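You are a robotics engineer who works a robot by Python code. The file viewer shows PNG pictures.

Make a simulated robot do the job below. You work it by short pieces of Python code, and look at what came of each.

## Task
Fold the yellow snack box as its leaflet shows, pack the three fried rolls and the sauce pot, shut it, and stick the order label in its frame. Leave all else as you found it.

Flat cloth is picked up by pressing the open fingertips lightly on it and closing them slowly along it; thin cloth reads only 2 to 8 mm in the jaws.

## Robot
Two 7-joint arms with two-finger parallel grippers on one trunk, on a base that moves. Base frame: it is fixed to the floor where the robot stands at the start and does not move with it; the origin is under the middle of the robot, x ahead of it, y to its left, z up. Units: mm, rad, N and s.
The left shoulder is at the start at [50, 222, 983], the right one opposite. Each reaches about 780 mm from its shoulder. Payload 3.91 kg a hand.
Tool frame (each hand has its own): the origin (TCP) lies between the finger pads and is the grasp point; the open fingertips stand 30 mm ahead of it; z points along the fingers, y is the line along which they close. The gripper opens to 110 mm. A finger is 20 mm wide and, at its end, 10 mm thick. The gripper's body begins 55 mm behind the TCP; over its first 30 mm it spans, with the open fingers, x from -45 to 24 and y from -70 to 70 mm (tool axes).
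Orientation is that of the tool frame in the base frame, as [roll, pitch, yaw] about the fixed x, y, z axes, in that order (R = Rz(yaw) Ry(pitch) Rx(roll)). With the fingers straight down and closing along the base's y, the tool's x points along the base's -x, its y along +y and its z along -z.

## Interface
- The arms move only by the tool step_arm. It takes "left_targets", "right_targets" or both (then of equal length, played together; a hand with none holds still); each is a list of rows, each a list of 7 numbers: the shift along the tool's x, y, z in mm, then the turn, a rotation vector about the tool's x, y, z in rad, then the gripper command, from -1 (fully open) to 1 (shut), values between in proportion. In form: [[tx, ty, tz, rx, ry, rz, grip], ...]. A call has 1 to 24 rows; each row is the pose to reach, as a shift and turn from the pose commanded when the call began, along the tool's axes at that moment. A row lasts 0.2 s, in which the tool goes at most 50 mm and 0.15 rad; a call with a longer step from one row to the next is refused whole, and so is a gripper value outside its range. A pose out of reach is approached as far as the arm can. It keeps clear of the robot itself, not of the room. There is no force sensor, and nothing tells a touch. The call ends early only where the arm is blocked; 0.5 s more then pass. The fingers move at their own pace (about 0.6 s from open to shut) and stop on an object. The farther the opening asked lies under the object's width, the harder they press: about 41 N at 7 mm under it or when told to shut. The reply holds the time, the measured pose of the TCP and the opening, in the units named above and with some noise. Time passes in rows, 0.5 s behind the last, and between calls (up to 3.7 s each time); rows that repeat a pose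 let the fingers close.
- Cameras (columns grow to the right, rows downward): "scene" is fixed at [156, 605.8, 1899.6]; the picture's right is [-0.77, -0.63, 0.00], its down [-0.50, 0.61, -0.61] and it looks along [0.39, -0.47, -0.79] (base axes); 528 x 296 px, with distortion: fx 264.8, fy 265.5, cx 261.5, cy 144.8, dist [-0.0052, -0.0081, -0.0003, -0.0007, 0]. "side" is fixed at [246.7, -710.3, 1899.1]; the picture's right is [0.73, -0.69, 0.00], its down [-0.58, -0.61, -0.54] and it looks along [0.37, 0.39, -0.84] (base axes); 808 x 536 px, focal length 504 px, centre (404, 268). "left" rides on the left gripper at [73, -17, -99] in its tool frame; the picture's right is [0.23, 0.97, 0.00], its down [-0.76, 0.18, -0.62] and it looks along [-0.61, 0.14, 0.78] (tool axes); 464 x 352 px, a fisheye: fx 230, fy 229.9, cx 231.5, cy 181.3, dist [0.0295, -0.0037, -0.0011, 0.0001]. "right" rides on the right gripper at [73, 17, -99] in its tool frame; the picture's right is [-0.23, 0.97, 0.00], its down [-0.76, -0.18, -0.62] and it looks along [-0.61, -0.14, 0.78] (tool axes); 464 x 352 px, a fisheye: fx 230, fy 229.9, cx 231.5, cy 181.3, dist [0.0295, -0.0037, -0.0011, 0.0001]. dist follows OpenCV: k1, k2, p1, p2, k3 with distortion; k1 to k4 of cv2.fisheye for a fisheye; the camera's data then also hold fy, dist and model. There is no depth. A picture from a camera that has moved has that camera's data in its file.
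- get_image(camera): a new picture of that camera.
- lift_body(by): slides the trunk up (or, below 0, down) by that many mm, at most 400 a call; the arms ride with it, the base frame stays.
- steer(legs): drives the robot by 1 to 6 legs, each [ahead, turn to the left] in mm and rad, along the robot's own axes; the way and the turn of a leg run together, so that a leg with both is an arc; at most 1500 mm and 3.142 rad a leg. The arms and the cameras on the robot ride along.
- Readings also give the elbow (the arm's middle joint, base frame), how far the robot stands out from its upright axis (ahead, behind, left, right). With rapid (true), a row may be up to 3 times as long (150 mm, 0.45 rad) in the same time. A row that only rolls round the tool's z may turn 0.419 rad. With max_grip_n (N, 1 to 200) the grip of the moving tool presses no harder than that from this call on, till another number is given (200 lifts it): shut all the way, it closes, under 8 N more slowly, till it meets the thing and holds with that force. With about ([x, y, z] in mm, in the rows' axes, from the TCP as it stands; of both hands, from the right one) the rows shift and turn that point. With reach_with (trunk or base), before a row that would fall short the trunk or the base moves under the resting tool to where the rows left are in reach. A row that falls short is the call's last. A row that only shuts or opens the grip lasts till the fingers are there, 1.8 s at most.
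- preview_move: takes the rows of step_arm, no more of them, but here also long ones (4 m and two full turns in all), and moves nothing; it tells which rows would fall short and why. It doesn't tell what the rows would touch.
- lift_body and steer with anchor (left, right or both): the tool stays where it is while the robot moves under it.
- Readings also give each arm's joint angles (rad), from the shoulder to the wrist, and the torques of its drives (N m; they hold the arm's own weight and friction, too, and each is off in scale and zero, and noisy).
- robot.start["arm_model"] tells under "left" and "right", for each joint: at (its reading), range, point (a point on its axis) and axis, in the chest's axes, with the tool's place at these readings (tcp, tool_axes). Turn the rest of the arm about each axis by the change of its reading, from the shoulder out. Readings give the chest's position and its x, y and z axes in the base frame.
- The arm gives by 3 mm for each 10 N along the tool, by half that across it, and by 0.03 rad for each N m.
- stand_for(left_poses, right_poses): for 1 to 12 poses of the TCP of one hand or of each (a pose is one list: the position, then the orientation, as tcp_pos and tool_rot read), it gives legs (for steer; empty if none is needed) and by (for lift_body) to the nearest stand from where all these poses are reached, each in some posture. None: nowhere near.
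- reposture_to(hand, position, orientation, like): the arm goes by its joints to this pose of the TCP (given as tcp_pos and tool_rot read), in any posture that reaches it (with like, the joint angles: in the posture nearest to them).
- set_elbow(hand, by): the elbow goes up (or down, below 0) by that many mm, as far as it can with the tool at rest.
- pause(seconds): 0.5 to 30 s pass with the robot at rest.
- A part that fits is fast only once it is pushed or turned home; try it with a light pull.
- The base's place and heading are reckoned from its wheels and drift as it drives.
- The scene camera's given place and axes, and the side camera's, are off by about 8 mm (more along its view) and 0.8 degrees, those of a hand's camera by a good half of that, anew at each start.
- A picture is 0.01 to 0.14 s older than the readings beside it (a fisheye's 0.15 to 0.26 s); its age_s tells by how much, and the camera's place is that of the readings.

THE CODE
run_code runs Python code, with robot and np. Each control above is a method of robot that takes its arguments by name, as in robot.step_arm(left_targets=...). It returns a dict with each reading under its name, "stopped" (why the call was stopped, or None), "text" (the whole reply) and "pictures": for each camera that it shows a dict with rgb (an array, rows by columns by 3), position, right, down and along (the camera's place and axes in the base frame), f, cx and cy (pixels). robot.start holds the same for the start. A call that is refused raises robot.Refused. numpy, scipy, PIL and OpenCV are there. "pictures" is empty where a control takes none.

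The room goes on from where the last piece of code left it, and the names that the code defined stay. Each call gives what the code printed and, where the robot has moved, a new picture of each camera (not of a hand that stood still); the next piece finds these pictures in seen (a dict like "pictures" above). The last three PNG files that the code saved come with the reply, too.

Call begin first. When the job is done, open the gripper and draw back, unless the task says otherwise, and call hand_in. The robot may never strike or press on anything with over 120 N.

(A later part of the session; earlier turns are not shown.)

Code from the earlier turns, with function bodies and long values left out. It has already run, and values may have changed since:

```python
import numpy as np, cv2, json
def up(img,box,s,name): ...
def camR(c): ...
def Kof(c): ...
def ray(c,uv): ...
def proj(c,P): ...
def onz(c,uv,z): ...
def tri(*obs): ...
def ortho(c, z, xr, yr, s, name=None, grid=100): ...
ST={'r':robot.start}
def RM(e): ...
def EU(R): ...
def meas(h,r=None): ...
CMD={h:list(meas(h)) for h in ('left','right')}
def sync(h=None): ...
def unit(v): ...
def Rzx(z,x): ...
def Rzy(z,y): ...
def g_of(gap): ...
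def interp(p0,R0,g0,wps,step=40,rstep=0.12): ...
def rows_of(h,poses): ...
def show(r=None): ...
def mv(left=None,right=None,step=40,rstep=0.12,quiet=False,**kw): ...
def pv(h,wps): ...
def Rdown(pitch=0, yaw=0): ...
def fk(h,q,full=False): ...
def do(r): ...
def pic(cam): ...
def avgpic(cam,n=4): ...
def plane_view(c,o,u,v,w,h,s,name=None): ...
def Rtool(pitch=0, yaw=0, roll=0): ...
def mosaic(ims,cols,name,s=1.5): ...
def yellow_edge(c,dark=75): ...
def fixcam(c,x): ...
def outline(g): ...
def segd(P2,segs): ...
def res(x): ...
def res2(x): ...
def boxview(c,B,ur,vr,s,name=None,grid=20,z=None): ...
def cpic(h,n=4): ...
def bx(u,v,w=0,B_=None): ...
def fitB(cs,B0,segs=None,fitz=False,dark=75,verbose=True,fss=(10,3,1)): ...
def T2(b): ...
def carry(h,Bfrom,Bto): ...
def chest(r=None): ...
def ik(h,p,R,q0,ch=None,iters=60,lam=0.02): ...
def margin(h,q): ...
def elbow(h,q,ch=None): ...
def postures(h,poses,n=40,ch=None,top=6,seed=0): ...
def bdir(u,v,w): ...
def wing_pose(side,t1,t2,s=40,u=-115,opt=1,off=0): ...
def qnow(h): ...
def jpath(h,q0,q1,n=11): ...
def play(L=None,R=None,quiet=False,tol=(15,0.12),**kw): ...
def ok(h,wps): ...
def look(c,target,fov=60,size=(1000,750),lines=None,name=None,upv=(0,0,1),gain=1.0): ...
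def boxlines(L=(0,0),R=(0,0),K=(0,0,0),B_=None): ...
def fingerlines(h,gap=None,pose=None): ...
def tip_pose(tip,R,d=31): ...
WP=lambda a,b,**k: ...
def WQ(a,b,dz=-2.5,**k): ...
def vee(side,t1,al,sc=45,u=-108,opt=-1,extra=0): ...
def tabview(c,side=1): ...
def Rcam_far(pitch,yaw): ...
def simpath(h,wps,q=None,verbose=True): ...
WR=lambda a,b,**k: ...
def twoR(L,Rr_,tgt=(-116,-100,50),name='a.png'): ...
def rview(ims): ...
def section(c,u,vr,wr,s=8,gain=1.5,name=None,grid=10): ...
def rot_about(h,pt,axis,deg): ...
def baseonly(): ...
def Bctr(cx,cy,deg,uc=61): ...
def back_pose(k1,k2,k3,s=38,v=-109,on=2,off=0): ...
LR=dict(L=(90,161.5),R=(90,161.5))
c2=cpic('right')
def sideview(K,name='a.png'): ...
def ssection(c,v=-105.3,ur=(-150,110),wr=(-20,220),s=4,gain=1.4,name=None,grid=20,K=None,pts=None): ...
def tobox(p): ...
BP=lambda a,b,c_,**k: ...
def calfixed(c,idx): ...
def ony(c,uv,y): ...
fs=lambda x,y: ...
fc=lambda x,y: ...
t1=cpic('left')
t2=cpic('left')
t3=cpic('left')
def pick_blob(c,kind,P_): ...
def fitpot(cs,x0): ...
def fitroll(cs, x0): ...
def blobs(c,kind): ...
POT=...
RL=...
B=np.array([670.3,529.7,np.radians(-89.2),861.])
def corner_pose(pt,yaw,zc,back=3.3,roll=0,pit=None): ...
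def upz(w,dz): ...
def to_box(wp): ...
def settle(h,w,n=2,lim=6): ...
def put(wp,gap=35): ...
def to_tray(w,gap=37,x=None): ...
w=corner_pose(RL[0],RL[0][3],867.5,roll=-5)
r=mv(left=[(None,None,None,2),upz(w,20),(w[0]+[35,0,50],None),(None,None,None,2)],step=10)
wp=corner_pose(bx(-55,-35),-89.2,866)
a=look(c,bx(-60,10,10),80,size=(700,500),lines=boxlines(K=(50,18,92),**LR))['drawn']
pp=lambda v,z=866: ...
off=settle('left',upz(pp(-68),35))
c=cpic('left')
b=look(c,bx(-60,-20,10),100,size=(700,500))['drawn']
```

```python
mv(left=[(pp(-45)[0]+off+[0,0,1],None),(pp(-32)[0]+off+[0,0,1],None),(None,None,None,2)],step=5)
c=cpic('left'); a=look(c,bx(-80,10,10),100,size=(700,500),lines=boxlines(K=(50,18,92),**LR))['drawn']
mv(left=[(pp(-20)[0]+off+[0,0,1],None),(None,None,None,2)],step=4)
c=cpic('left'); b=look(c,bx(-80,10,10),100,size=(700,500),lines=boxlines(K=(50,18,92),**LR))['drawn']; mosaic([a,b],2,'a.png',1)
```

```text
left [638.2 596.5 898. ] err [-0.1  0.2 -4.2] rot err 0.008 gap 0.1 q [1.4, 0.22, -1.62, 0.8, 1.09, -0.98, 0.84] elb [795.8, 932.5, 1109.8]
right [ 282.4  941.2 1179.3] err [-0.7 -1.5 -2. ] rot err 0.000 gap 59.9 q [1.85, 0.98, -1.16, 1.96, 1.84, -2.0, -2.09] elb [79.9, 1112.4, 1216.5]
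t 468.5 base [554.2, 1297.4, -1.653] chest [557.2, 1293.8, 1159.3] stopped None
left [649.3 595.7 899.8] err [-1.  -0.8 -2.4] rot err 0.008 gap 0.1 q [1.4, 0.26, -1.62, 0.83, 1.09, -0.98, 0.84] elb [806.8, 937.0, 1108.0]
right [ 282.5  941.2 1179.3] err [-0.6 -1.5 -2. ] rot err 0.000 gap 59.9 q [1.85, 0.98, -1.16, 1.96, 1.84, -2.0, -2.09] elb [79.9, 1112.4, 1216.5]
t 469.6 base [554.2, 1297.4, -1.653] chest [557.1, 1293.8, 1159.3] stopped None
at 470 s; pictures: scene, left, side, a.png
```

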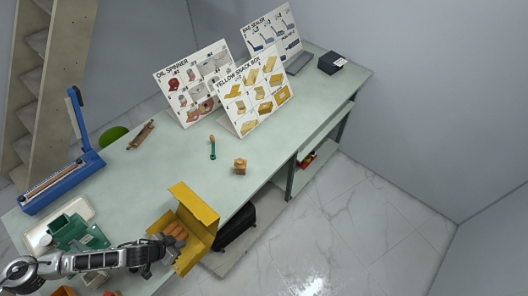

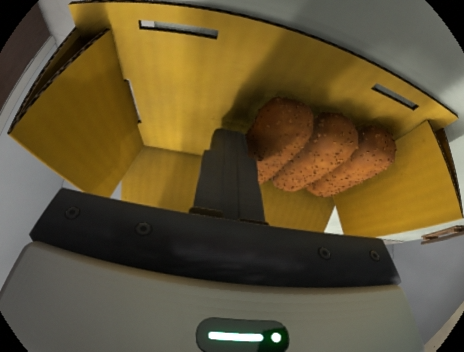

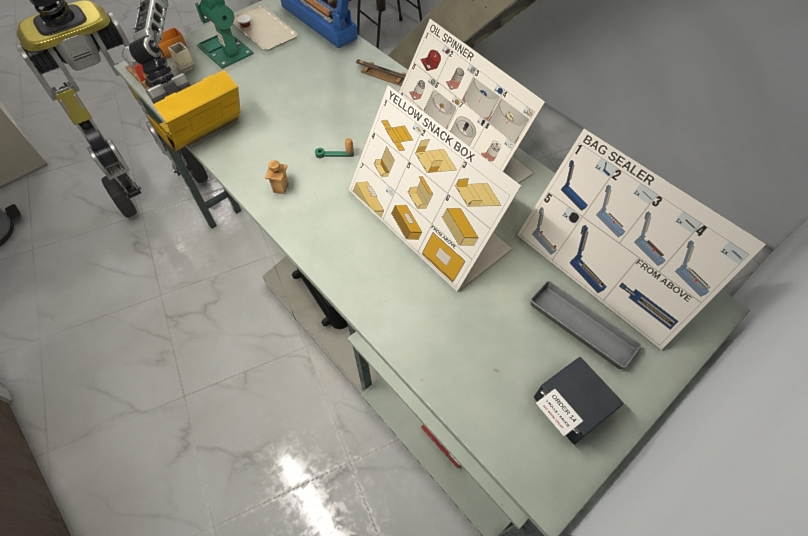

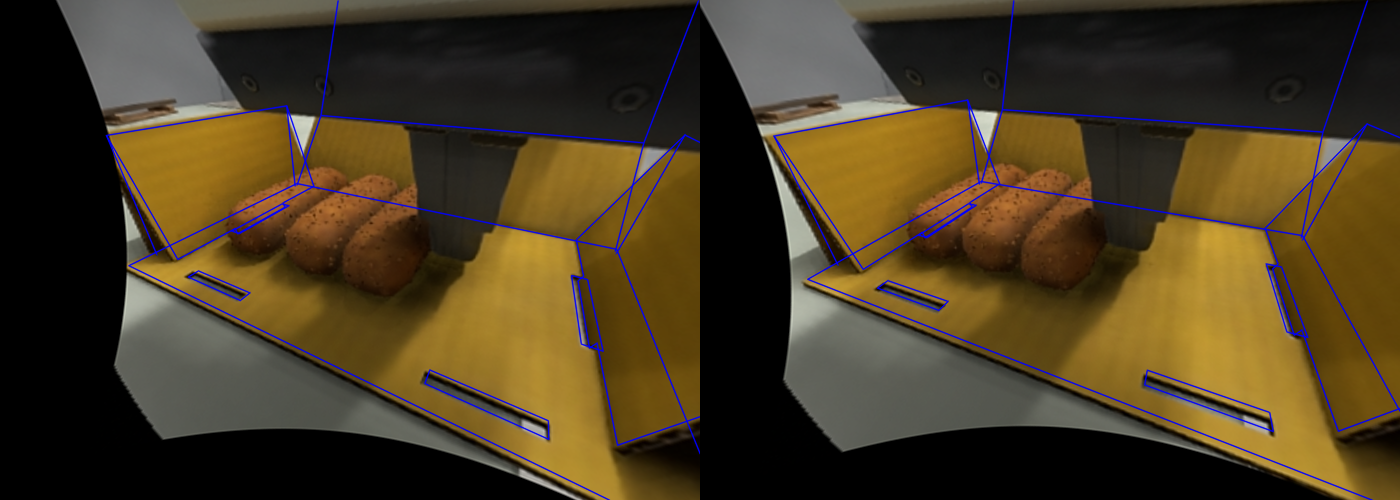

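```python
mv(left=[(pp(-16)[0]+off+[0,0,1],None),(None,None,None,2),(pp(-35)[0]+off+[0,0,2],None),(pp(-30)[0]+[0,10,60],None),(pp(-10)[0]+[0,40,130],Rtool(20,-89),-1.0),(None,None,None,2)],step=12,quiet=True)
c=cpic('left'); a=np.array(boxview(c,B,(-150,20),(-120,120),3,z=875))
w=corner_pose(POT,-93,872,back=4,roll=-3)
p,R=CMD['left']
wps=[(np.r_[p[0],p[1]+30,1120],R,g_of(56)),((900,800,1150),w[1]),((1075,930,1140),w[1]),upz(w,50)]
ok('left',wps+[w]); mv(left=wps+[(None,None,None,2)])
c=cpic('left'); POT2=fitpot([c,t1,t2,t3],POT)
b=look(c,POT[:3],80,size=(720,510),lines=fingerlines('left',pose=w))['drawn']; mosaic([a,b],2,'a.png',1)
```

```text
left [1050.6  941.3  952.5] err [ 1.3 -0.1 -0.9] rot err 0.003 gap 55.7 q [1.76, 2.09, -1.86, 2.02, 1.51, -0.93, -0.04] elb [1053.0, 1332.3, 1132.2]
right [ 282.6  941.2 1179.2] err [-0.5 -1.5 -2.1] rot err 0.000 gap 59.9 q [1.85, 0.99, -1.16, 1.97, 1.84, -1.99, -2.09] elb [79.2, 1113.6, 1221.2]
t 478.4 base [554.2, 1297.4, -1.653] chest [556.9, 1293.8, 1164.3] stopped None
pot [1047.6  929.3  886.8   22.8] 3 0.36
at 478 s; pictures: scene, left, side, a.png
```

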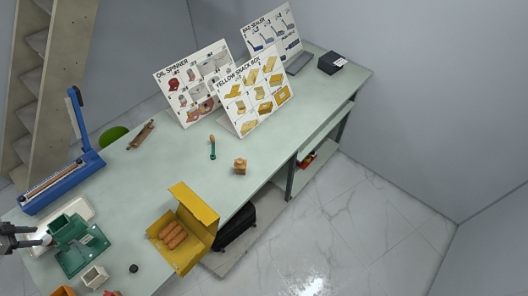

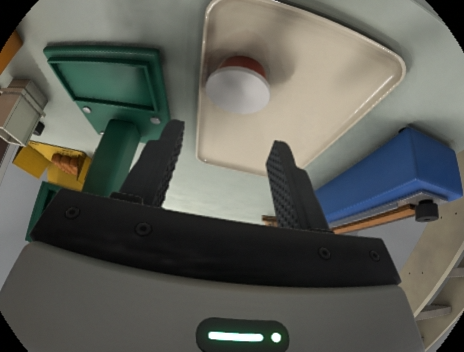

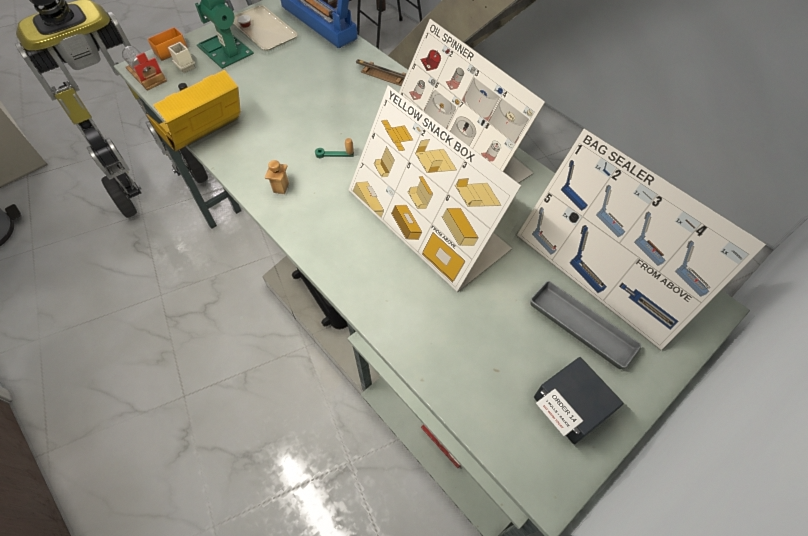

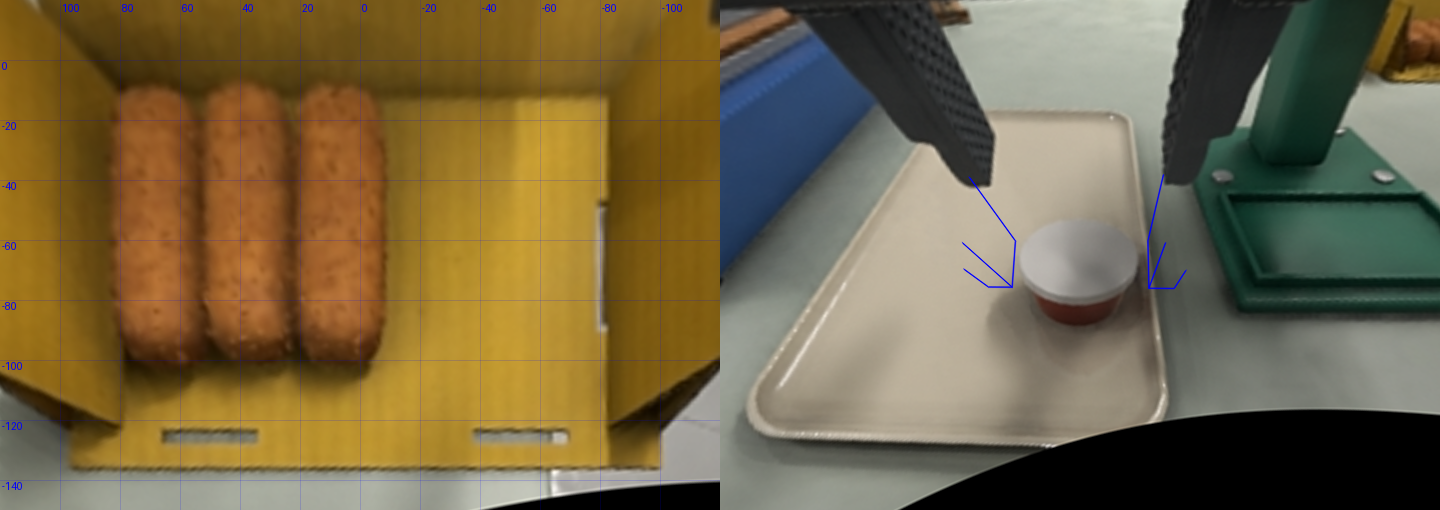

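```python
w=corner_pose(POT2,-91,871.5,back=4)
off=settle('left',upz(w,28))
mv(left=[(w[0]+off,w[1],None,3),(None,None,None,2)],quiet=True); print(meas('left')[0]-w[0])
r=mv(left=[(None,None,1.0,3)],max_grip_n=5,quiet=True); print(r['left_finger_gap']); gp=meas('left')[0]-w[0]
r=mv(left=[(None,None,None,2),upz(w,15),(w[0]+[20,0,40],None),(None,None,None,2)],step=8)
c=cpic('left'); look(c,meas('left')[0],80,size=(800,600),name='a.png');
```

```text
[-0.6 -0.3 -0.2]
46.1
left [1065.4  942.5  941.1] err [-2.4  0.7 -1.8] rot err 0.010 gap 46.1 q [1.72, 2.09, -1.87, 2.0, 1.43, -0.88, 0.0] elb [1052.3, 1329.8, 1137.3]
right [ 282.5  941.2 1179.3] err [-0.6 -1.5 -2. ] rot err 0.000 gap 59.9 q [1.85, 0.99, -1.16, 1.97, 1.84, -2.0, -2.09] elb [79.2, 1113.6, 1221.2]
t 484.5 base [554.2, 1297.4, -1.653] chest [555.8, 1295.1, 1163.6] stopped None
at 485 s; pictures: scene, left, side, a.png
```

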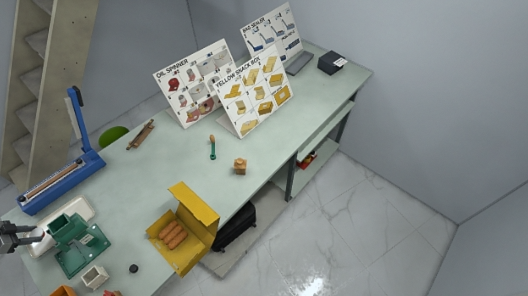

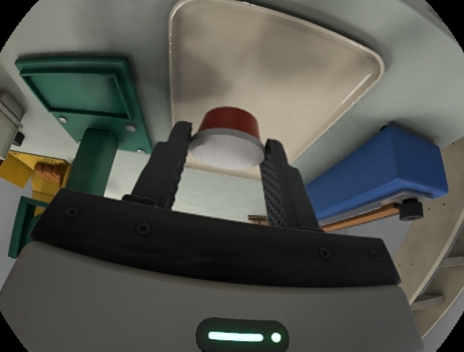

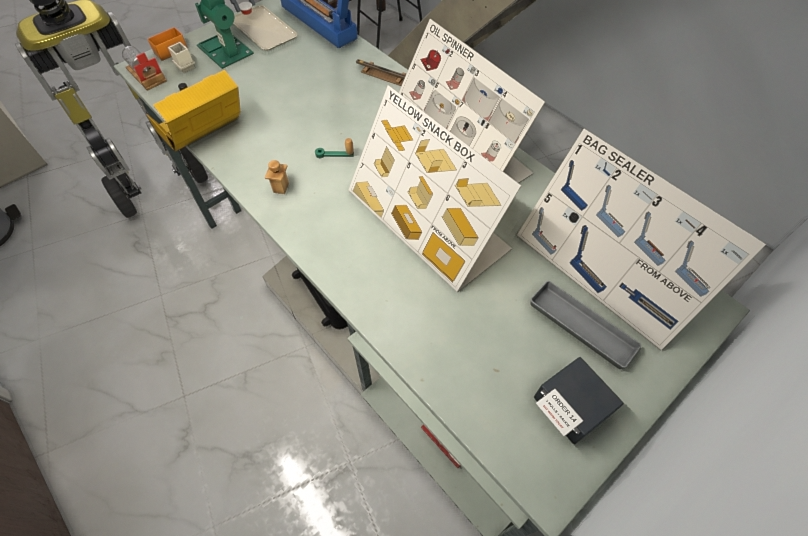

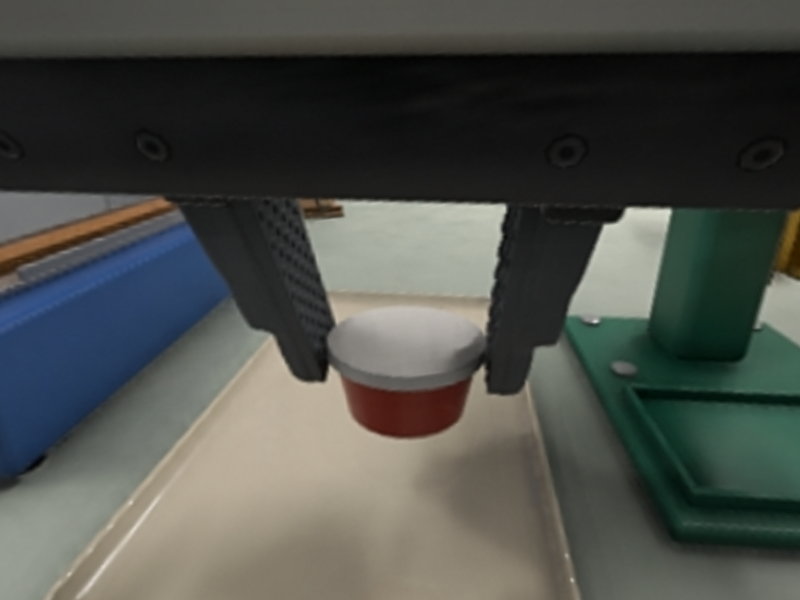

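```python
wp=corner_pose(bx(-56,-49.5),-89.2,872.5,back=4)
to_box(wp)
c=cpic('left'); a=look(c,bx(-60,-30,20),90,size=(700,500),lines=boxlines(K=(50,18,92),**LR))['drawn']
put(wp,51)
c=cpic('left'); b=look(c,bx(-60,0,10),90,size=(700,500),lines=boxlines(K=(50,18,92),**LR))['drawn']; mosaic([a,b],2,'a.png',1)
```

```text
left [619.7 596.4 958.5] err [-0.1 -1.1 -5.4] rot err 0.006 gap 46.1 q [1.43, 0.2, -1.44, 0.83, 1.0, -1.14, 0.82] elb [785.9, 931.6, 1128.6]
right [ 282.6  941.1 1179.3] err [-0.5 -1.6 -2. ] rot err 0.000 gap 59.9 q [1.84, 0.99, -1.17, 1.98, 1.83, -1.99, -2.09] elb [78.6, 1115.6, 1223.6]
t 493.1 base [554.2, 1297.4, -1.653] chest [555.5, 1294.2, 1167.9] stopped None
down err [0.7 0.2 0.2] 46.1
51.3
at 499 s; pictures: scene, left, side, a.png
```

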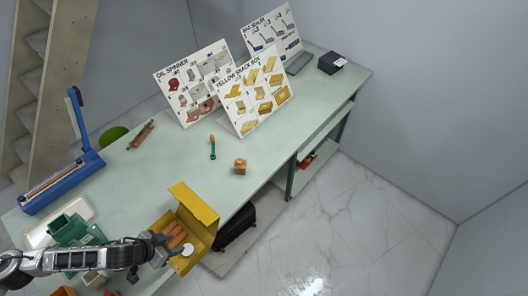

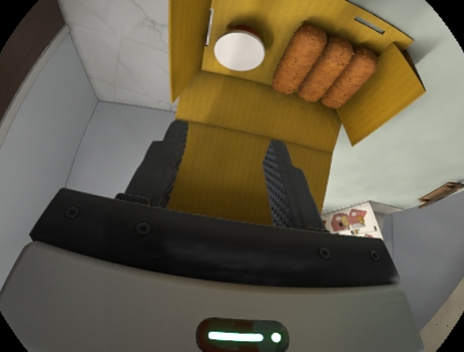

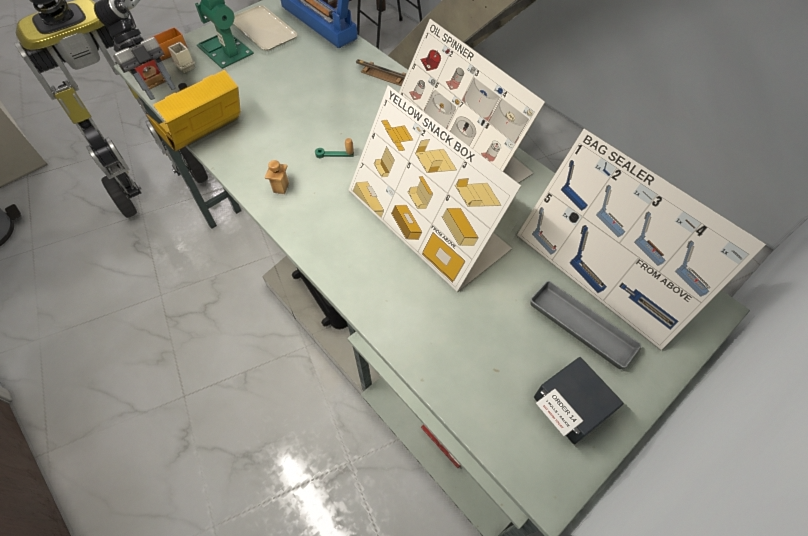

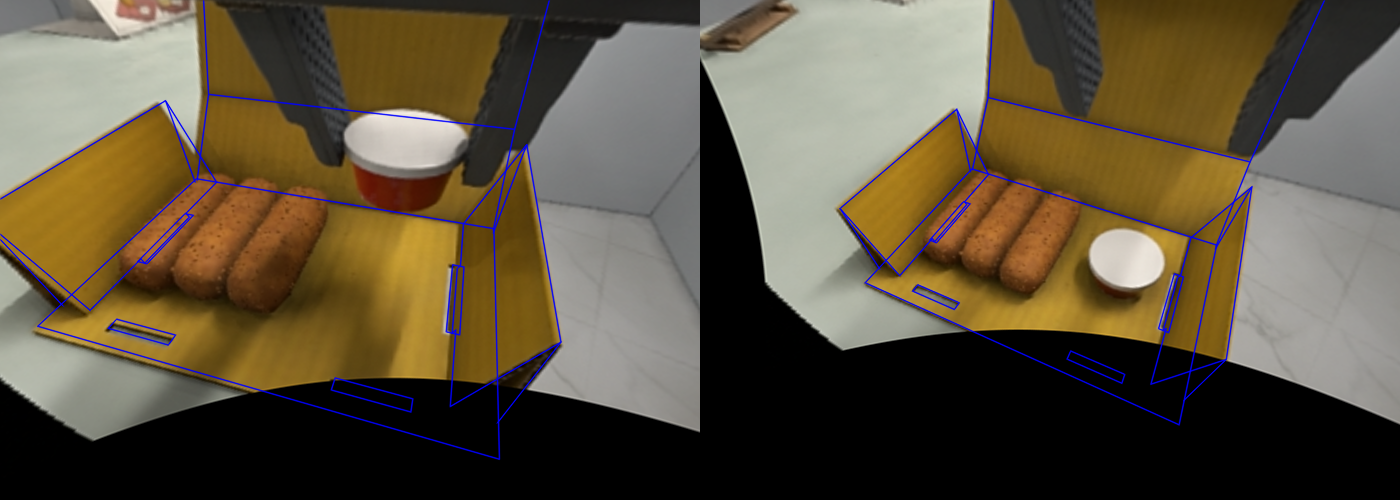

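```python
wps=[((650,720,1130),Rtool(25,-93),-1.0),((770,880,1175),Rtool(20,-94))]; ok('left',wps); mv(left=wps,quiet=True)
do(robot.lift_body(by=1228-ST['r']['chest position'][2])); print(ST['r']['stands out'])
def goto(x,y,back=False):
    bx_,by_,h=ST['r']['robot x, y, heading']; a=np.arctan2(y-by_,x-bx_); d=np.hypot(x-bx_,y-by_)
    if back: a+=np.pi; d=-d
    t=(a-h+np.pi)%(2*np.pi)-np.pi
    r=robot.steer(legs=[[0,float(t)],[float(d),0]]); ST['r']=r; sync(); print(r['robot x, y, heading'],r['stopped']); assert not r['stopped']
def turnto(deg):
    h=ST['r']['robot x, y, heading'][2]; t=(np.radians(deg)-h+np.pi)%(2*np.pi)-np.pi
    r=robot.steer(legs=[[0,float(t)]]); ST['r']=r; sync(); print(r['robot x, y, heading'],r['stopped']); assert not r['stopped']
do(robot.steer(legs=[[-70,0]]))
goto(235,1310); goto(235,480); turnto(0); show()
```

```text
left [ 770.9  877.2 1234.1] err [0. 0. 0.] rot err 0.000 gap 109.6 q [1.84, 1.04, -1.21, 2.06, 1.67, -1.86, 1.03] elb [1006.3, 1048.8, 1282.8]
right [ 283.5  941.1 1241.3] err [0. 0. 0.] rot err 0.000 gap 59.9 q [1.83, 1.0, -1.17, 1.99, 1.83, -1.98, -2.09] elb [79.6, 1113.0, 1284.8]
t 503.9 base [554.2, 1297.4, -1.653] chest [556.1, 1294.4, 1231.9] stopped None
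[455.0, 293.0, 538.0, 531.0]
left [ 777.1  949.  1236.2] err [0. 0. 0.] rot err 0.000 gap 109.6 q [1.84, 1.04, -1.21, 2.05, 1.67, -1.86, 1.03] elb [1016.2, 1119.6, 1284.3]
right [ 288.1 1011.2 1242.8] err [0. 0. 0.] rot err 0.000 gap 59.9 q [1.83, 1.0, -1.16, 1.98, 1.83, -1.99, -2.09] elb [81.2, 1183.7, 1282.3]
t 505.2 base [562.9, 1362.6, -1.655] chest [561.7, 1365.0, 1231.1] stopped None
[226.7, 1305.0, -2.973] None
[232.3, 467.3, -1.564] None
[230.5, 463.9, -0.044] None
left [ 637.9  697.4 1235.2] err [0. 0. 0.] rot err 0.000 gap 109.6 q [1.84, 1.04, -1.2, 2.05, 1.67, -1.86, 1.03] elb [458.8, 925.4, 1283.5]
right [ 595.6  207.6 1242.9] err [0. 0. 0.] rot err 0.000 gap 59.9 q [1.83, 0.99, -1.16, 1.98, 1.83, -1.99, -2.09] elb [432.1, -4.0, 1285.5]
t 523.5 base [230.5, 463.9, -0.044] chest [231.2, 466.4, 1230.8] stopped None
at 523 s; pictures: scene, right, left, side
```

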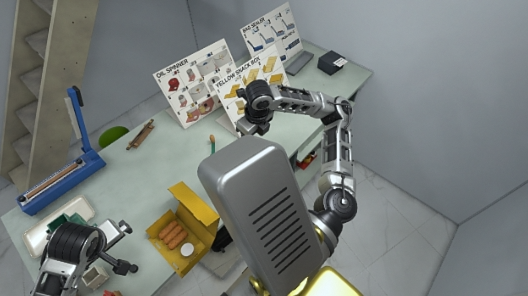

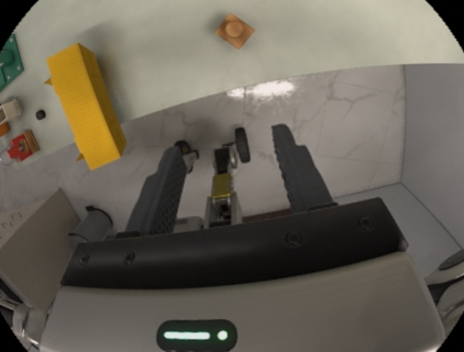

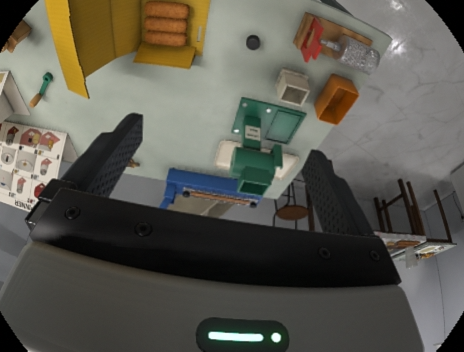

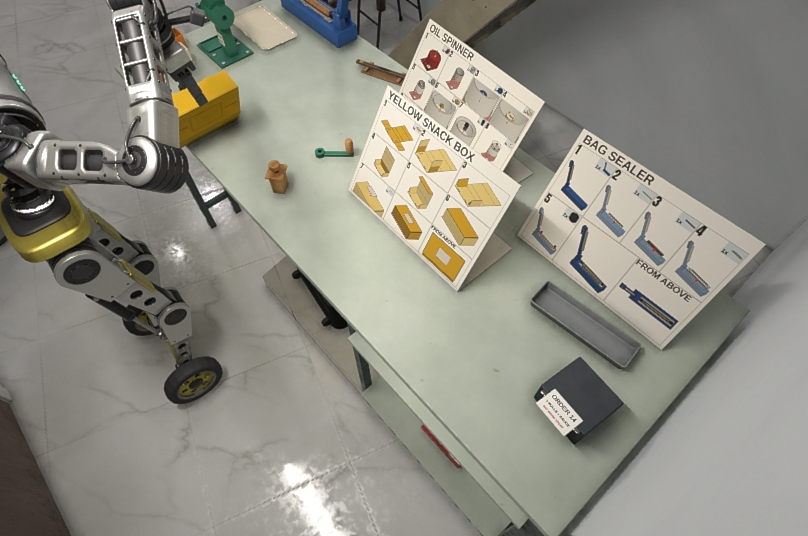

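```python
do(robot.steer(legs=[[-135,0.03]])); do(robot.lift_body(by=1133-ST['r']['chest position'][2]))
wps=[((600,680,1090),Rtool(20,-50)),((620,640,1040),Rtool(18,-75))]; ok('left',wps); mv(left=wps+[(None,None,None,2)],quiet=True)
c=cpic('left'); ortho(c,861,(480,800),(420,760),3,'a.png',20);
```

```text
left [ 491.9  712.3 1236.3] err [0. 0. 0.] rot err 0.000 gap 109.6 q [1.84, 1.04, -1.2, 2.05, 1.67, -1.86, 1.03] elb [306.2, 938.2, 1284.0]
right [ 464.9  223.1 1241.9] err [0. 0. 0.] rot err 0.000 gap 59.9 q [1.83, 0.99, -1.16, 1.98, 1.83, -1.99, -2.09] elb [308.2, 4.0, 1282.4]
t 525.1 base [91.9, 468.0, -0.008] chest [91.2, 470.0, 1231.4] stopped None
left [ 490.5  712.  1137.9] err [0. 0. 0.] rot err 0.000 gap 109.6 q [1.84, 1.04, -1.2, 2.05, 1.67, -1.86, 1.03] elb [303.8, 939.2, 1184.2]
right [ 463.4  222.6 1144.9] err [0. 0. 0.] rot err 0.000 gap 59.9 q [1.83, 0.99, -1.16, 1.98, 1.83, -1.99, -2.09] elb [309.0, 2.9, 1184.8]
t 526.8 base [94.7, 471.5, -0.008] chest [92.3, 469.4, 1131.1] stopped None
at 530 s; pictures: scene, right, left, side, a.png
```

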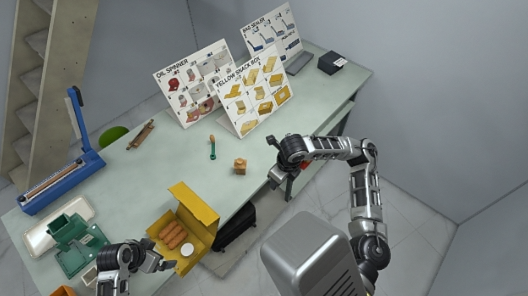

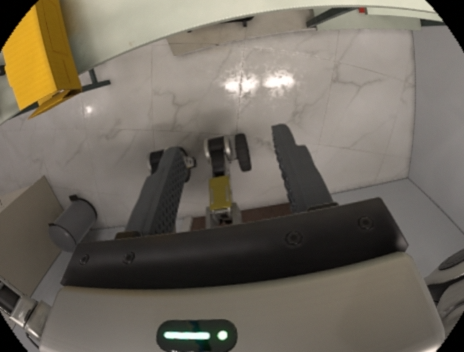

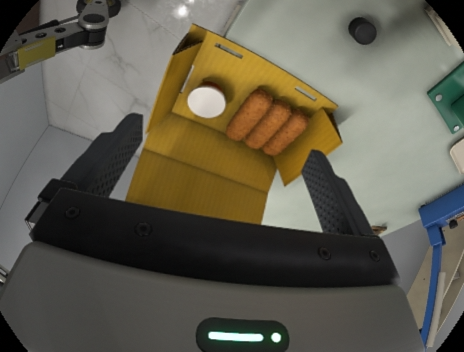

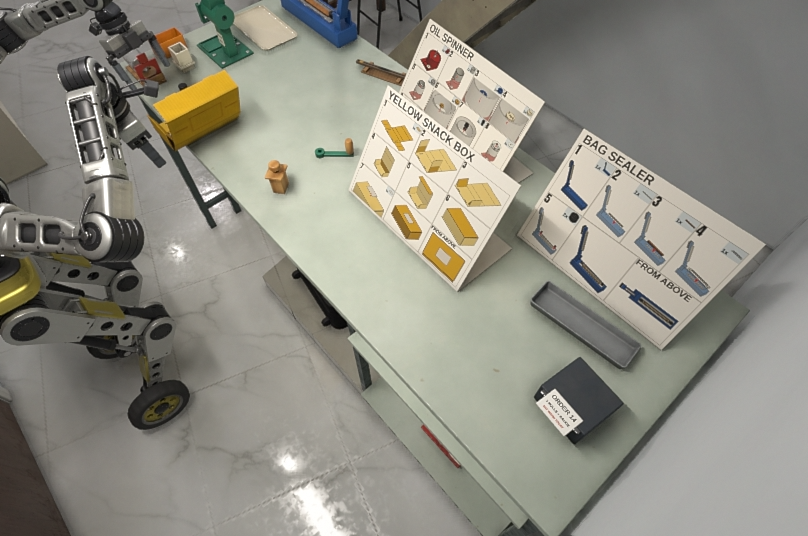

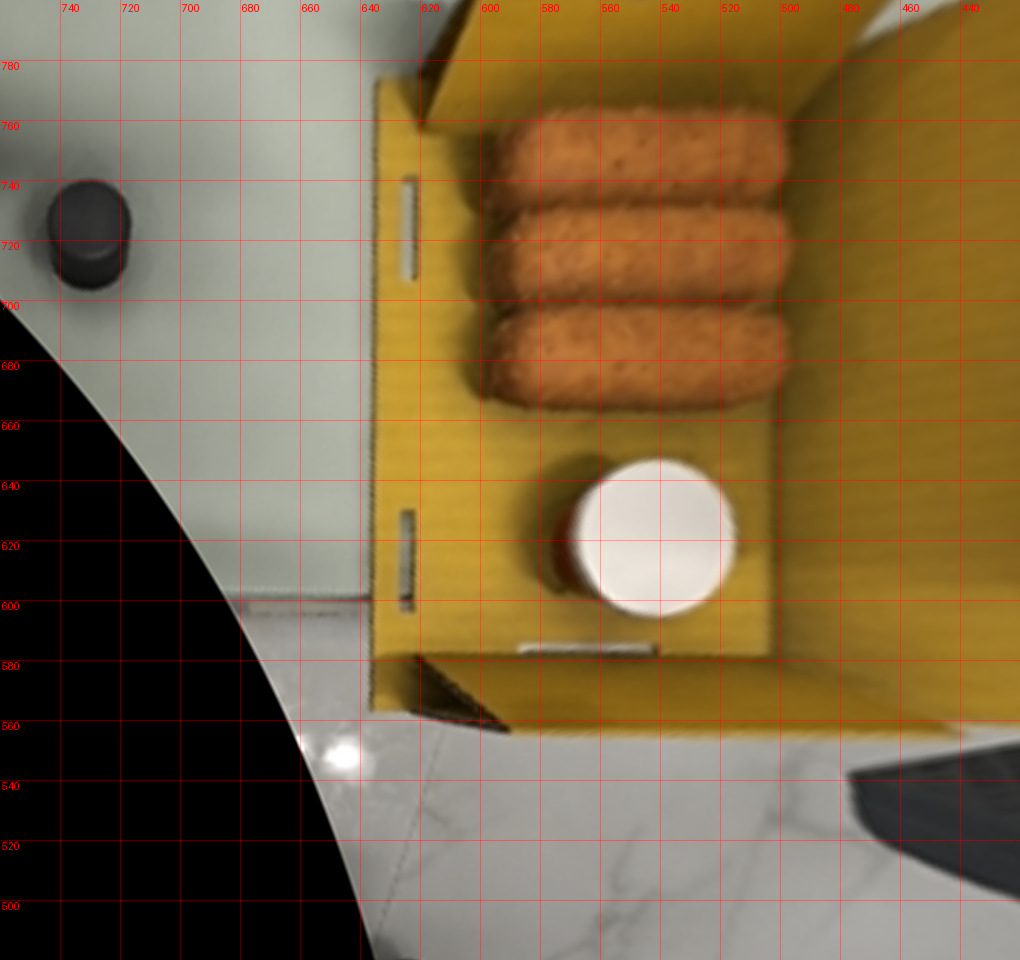

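```python
B=np.array([668.5,505.0,np.radians(-90.4),861.0])
LP=lambda a,b,**k: back_pose(a,b,0,**{'s':85,'on':1,'v':-110,**k})
Rphi=lambda ph: back_pose(ph,0,0)[1]
wps=[((515,195,1080),Rcam_far(30,0)),((535,160,1000),Rcam_far(70,0)),((510,160,930),Rphi(230)),((500,250,900),Rphi(150)),((495,350,940),Rphi(80)),LP(50,18,v=-170)]
path2=[(50,18),(57,25),(64,32),(73,55),(82,68),(89,72)]
simpath('right',wps); ok('right',wps+[LP(*k) for k in path2])
mv(left=[((640,700,1080),Rtool(15,-85))],quiet=True)
mv(right=wps[:-1]+[wps[-1]+(g_of(40),),(None,None,None,2)])
c2=cpic('right'); c=cpic('left')
mosaic([ssection(c2,ur=(-100,160),s=2.7,pts=[tobox(meas('right')[0])[[0,2]]]),cv2.resize(look(c,bx(0,-40,60),90,size=(702,648),lines=boxlines(K=(50,18,92),**LR)+fingerlines('right'))['drawn'],(702,648))],2,'a.png',1)
```

```text
worst 0.000 margin 0.07 [0.6, 0.36, -1.35, 2.25, -0.87, -1.61, 1.59] [303.7 158.3 897.5]
Traceback (most recent call last):
  File "code96", line 7, in <module>
    simpath('right',wps); ok('right',wps+[LP(*k) for k in path2])
                          ~~^^^^^^^^^^^^^^^^^^^^^^^^^^^^^^^^^^^^^
  File "code25", line 28, in ok
    if 'every row' not in t: raise RuntimeError(t)
                             ^^^^^^^^^^^^^^^^^^^^^
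RuntimeError: right hand would fall short: row 5, 6, 7, 8, 9 (row 5: joint 3, 6 at its end (1 is at the shoulder); short by 13.0 mm and 0.663 rad; another posture of the arm reaches the last pose; with reach_with the robot looks for a place from which the rows are in reach)
at 530 s; pictures: scene, side
```

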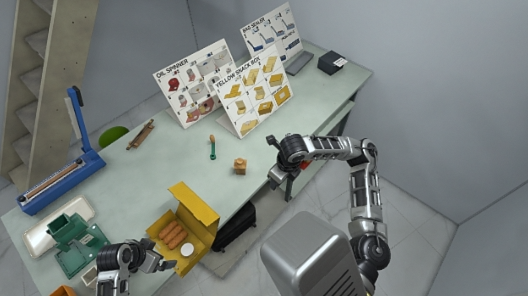

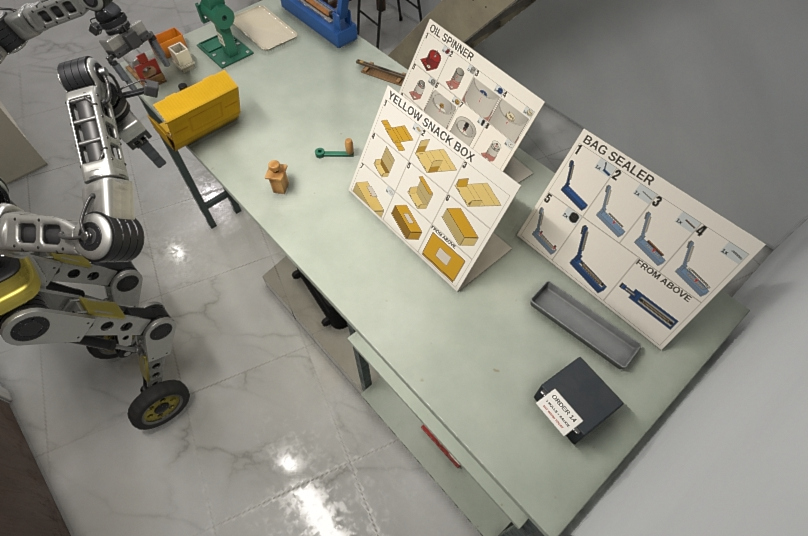

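```python
mv(left=[((640,700,1080),Rtool(15,-85))],quiet=True)
mv(right=wps[:3]+[((505,230,900),Rphi(190))])
r=robot.set_elbow(hand='right',by=-110); ST['r']=r; show()
pv('right',wps[3:]+[LP(*k) for k in path2]);
```

```text
left [ 641.7  701.4 1078.3] err [ 1.7  1.4 -1.7] rot err 0.003 gap 109.6 q [1.66, 0.66, -1.26, 1.15, 1.7, -1.78, -0.93] elb [389.7, 857.2, 1159.1]
right [507.9 229.4 899.7] err [ 2.9 -0.6 -0.3] rot err 0.006 gap 59.9 q [0.77, 1.13, -1.71, 2.23, -0.96, -1.34, 0.24] elb [236.8, -13.6, 1028.0]
t 535.4 base [94.8, 471.5, -0.008] chest [92.6, 468.9, 1132.8] stopped None
left [ 641.7  700.2 1077.6] err [ 1.7  0.2 -2.4] rot err 0.003 gap 109.6 q [1.66, 0.66, -1.26, 1.15, 1.7, -1.78, -0.93] elb [389.7, 857.2, 1159.1]
right [506.6 229.5 899.2] err [ 1.6 -0.5 -0.8] rot err 0.005 gap 59.9 q [-0.28, 0.76, -0.45, 2.23, -1.07, -0.74, -0.18] elb [97.4, 46.3, 915.4]
t 537.5 base [94.7, 471.5, -0.008] chest [92.5, 468.9, 1133.2] stopped None
every row is in reach
at 538 s; pictures: scene, right, left, side
```

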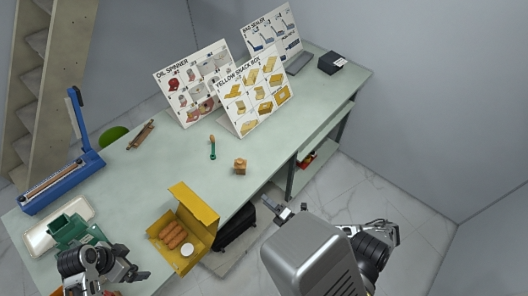

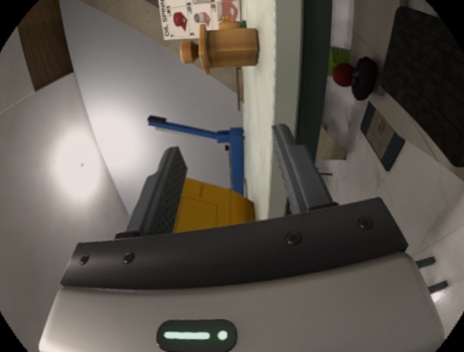

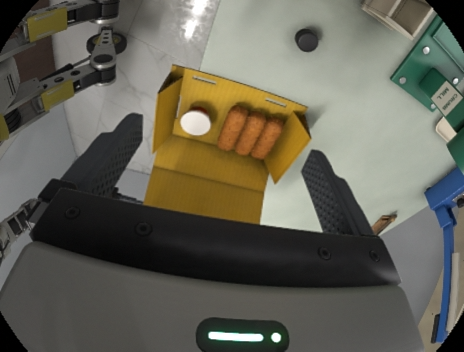

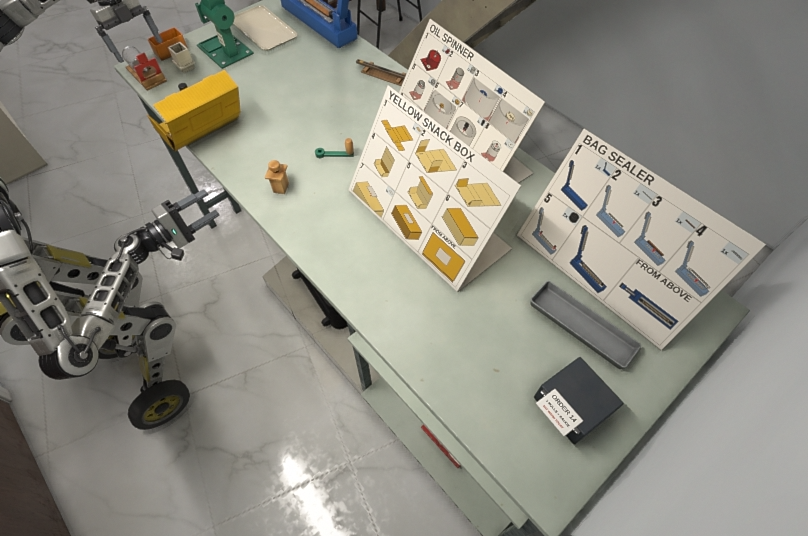

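```python
mv(right=wps[3:-1]+[wps[-1]+(g_of(40),),(None,None,None,2)])
c2=cpic('right'); c=cpic('left')
mosaic([ssection(c2,ur=(-100,160),s=2.7,pts=[tobox(meas('right')[0])[[0,2]]]),cv2.resize(look(c,bx(0,-40,60),70,size=(702,648),lines=boxlines(K=(50,18,92),**LR)+fingerlines('right'))['drawn'],(702,648))],2,'a.png',1)
```

```text
left [ 641.8  700.2 1077.4] err [ 1.8  0.2 -2.6] rot err 0.003 gap 109.6 q [1.66, 0.66, -1.26, 1.14, 1.7, -1.79, -0.93] elb [385.7, 859.7, 1158.4]
right [499.8 431.1 984.4] err [ 1.8 -0.6 -1.8] rot err 0.001 gap 40.1 q [0.09, 0.13, -0.93, 2.24, -1.06, -1.14, 1.28] elb [178.9, 224.7, 836.6]
t 543.4 base [94.8, 471.5, -0.008] chest [93.4, 469.5, 1132.6] stopped None
at 543 s; pictures: scene, right, side, a.png
```

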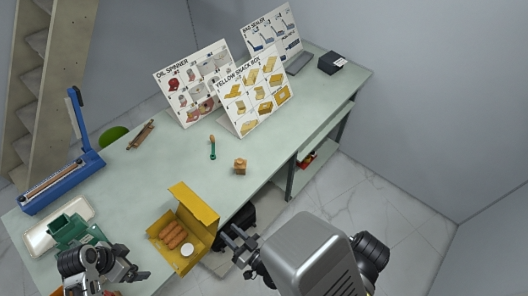

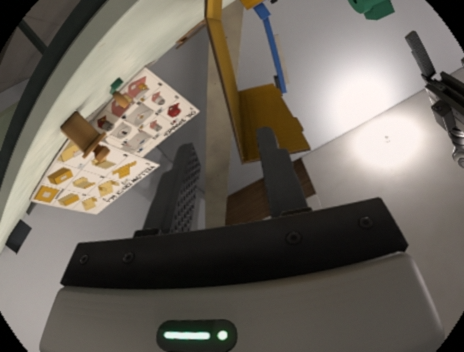

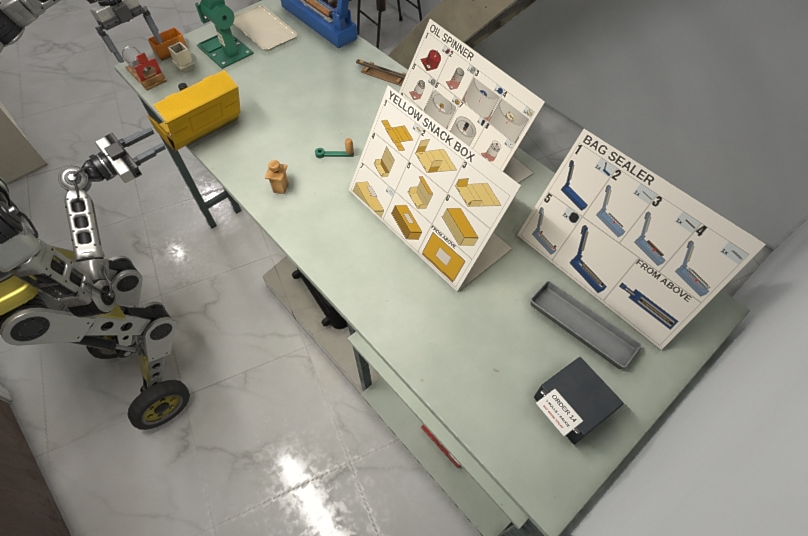

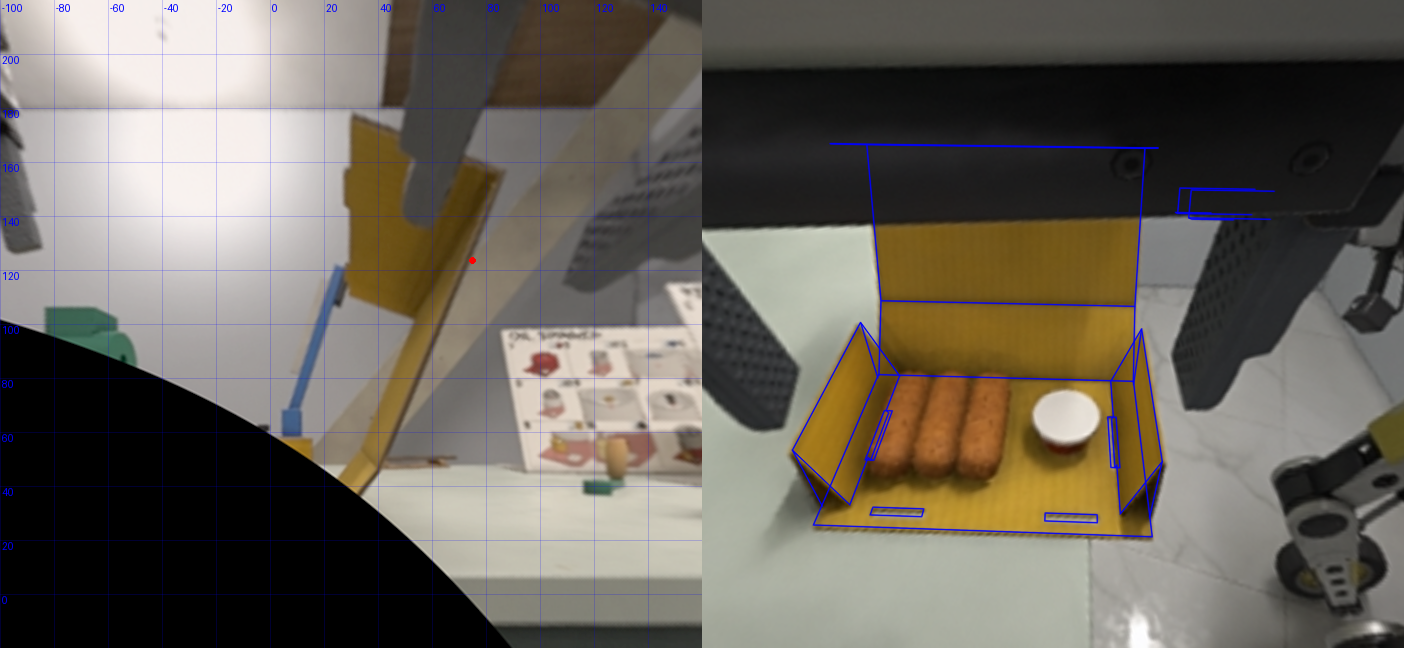

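```python
LP=lambda a,b,**k: back_pose(a,b,0,**{'s':85,'on':1,'v':-108,**k})
mv(right=[LP(51,17),(None,None,None,2)],step=15,quiet=True)
off=settle('right',LP(51,17))
mv(right=[(None,None,g_of(12)),(None,None,None,2),(None,None,1.0),(None,None,None,3)],max_grip_n=20)
def kpath(ks,n=4):
    out=[]
    for (a0,b0),(a1,b1) in zip(ks[:-1],ks[1:]):
        m=int(np.ceil(max(abs(a1+b1-a0-b0),abs(a1-a0))/n))
        out+=[(a0+(a1-a0)*i/m,b0+(b1-b0)*i/m) for i in range(1,m+1)]
    return out
mv(right=[LP(*k) for k in kpath([(51,17),(57,25),(64,32),(73,55)])])
def closeview(K,name='a.png',tgt=(-60,0,50)):
    c2=cpic('right'); c=cpic('left')
    mosaic([ssection(c2,ur=(-170,90),s=2.7,pts=[tobox(meas('right')[0])[[0,2]]]),look(c,bx(*tgt),70,size=(702,648),lines=boxlines(K=K,**LR))['drawn']],2,name,1); return c,c2
closeview((73,55,92));
```

```text
left [ 641.7  700.3 1077.4] err [ 1.7  0.3 -2.6] rot err 0.003 gap 109.6 q [1.66, 0.66, -1.26, 1.14, 1.7, -1.79, -0.93] elb [385.7, 859.7, 1158.4]
right [558.7 434.  986.9] err [ 1.8 -0.7  0. ] rot err 0.005 gap 1.8 q [0.22, 0.1, -0.83, 2.08, -0.93, -1.07, 1.29] elb [220.4, 231.6, 846.0]
t 549.0 base [94.7, 471.5, -0.008] chest [93.3, 469.5, 1132.7] stopped None
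left [ 641.7  700.2 1077.4] err [ 1.7  0.2 -2.6] rot err 0.003 gap 109.6 q [1.66, 0.66, -1.26, 1.15, 1.7, -1.79, -0.93] elb [390.6, 858.3, 1162.6]
right [561.9 535.5 987. ] err [ 1.2 -1.8  0.8] rot err 0.004 gap 1.8 q [0.49, -0.07, -1.12, 1.78, -0.99, -1.31, 0.44] elb [288.9, 283.1, 878.9]
t 552.6 base [94.8, 471.5, -0.008] chest [93.2, 469.5, 1133.0] stopped None
at 553 s; pictures: scene, right, side, a.png
```

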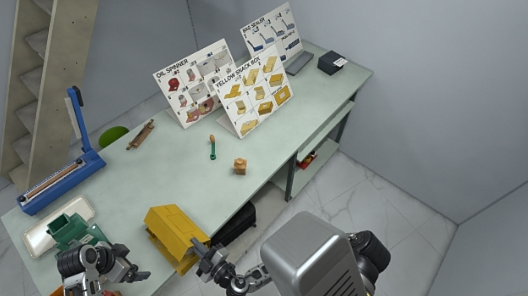

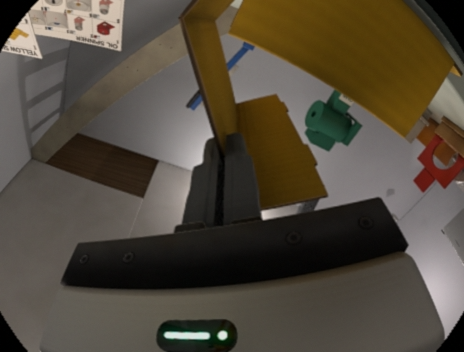

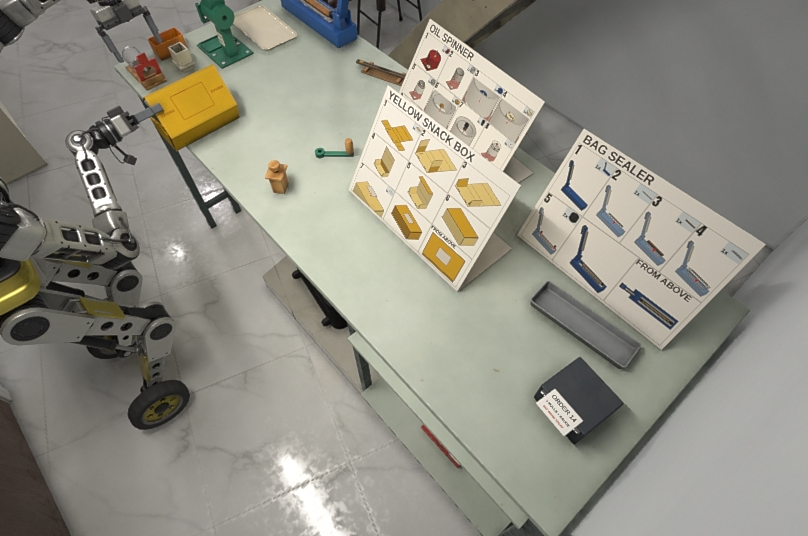

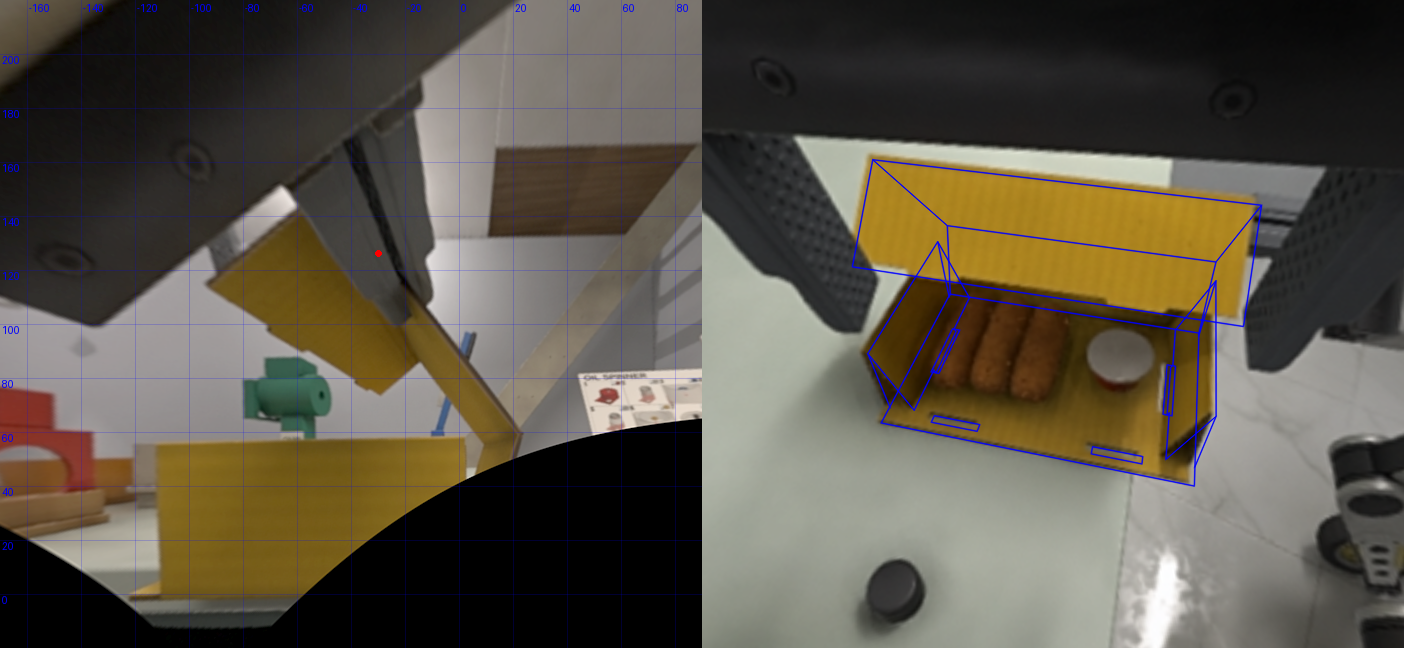

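```python
mv(right=[LP(*k) for k in kpath([(73,55),(81,68),(87,73)],3)]+[(None,None,None,2)])
c,c2=closeview((87,73,92));
```

```text
left [ 641.5  700.1 1077.6] err [ 1.5  0.1 -2.4] rot err 0.003 gap 109.6 q [1.66, 0.66, -1.26, 1.15, 1.7, -1.79, -0.93] elb [390.6, 858.3, 1162.6]
right [562.7 577.2 951.4] err [ 1.7 -2.7  0.4] rot err 0.004 gap 1.8 q [0.57, -0.14, -1.26, 1.56, -1.0, -1.38, 0.07] elb [306.3, 306.3, 891.8]
t 555.3 base [94.7, 471.5, -0.008] chest [93.0, 469.4, 1132.8] stopped None
at 555 s; pictures: scene, right, side, a.png
```

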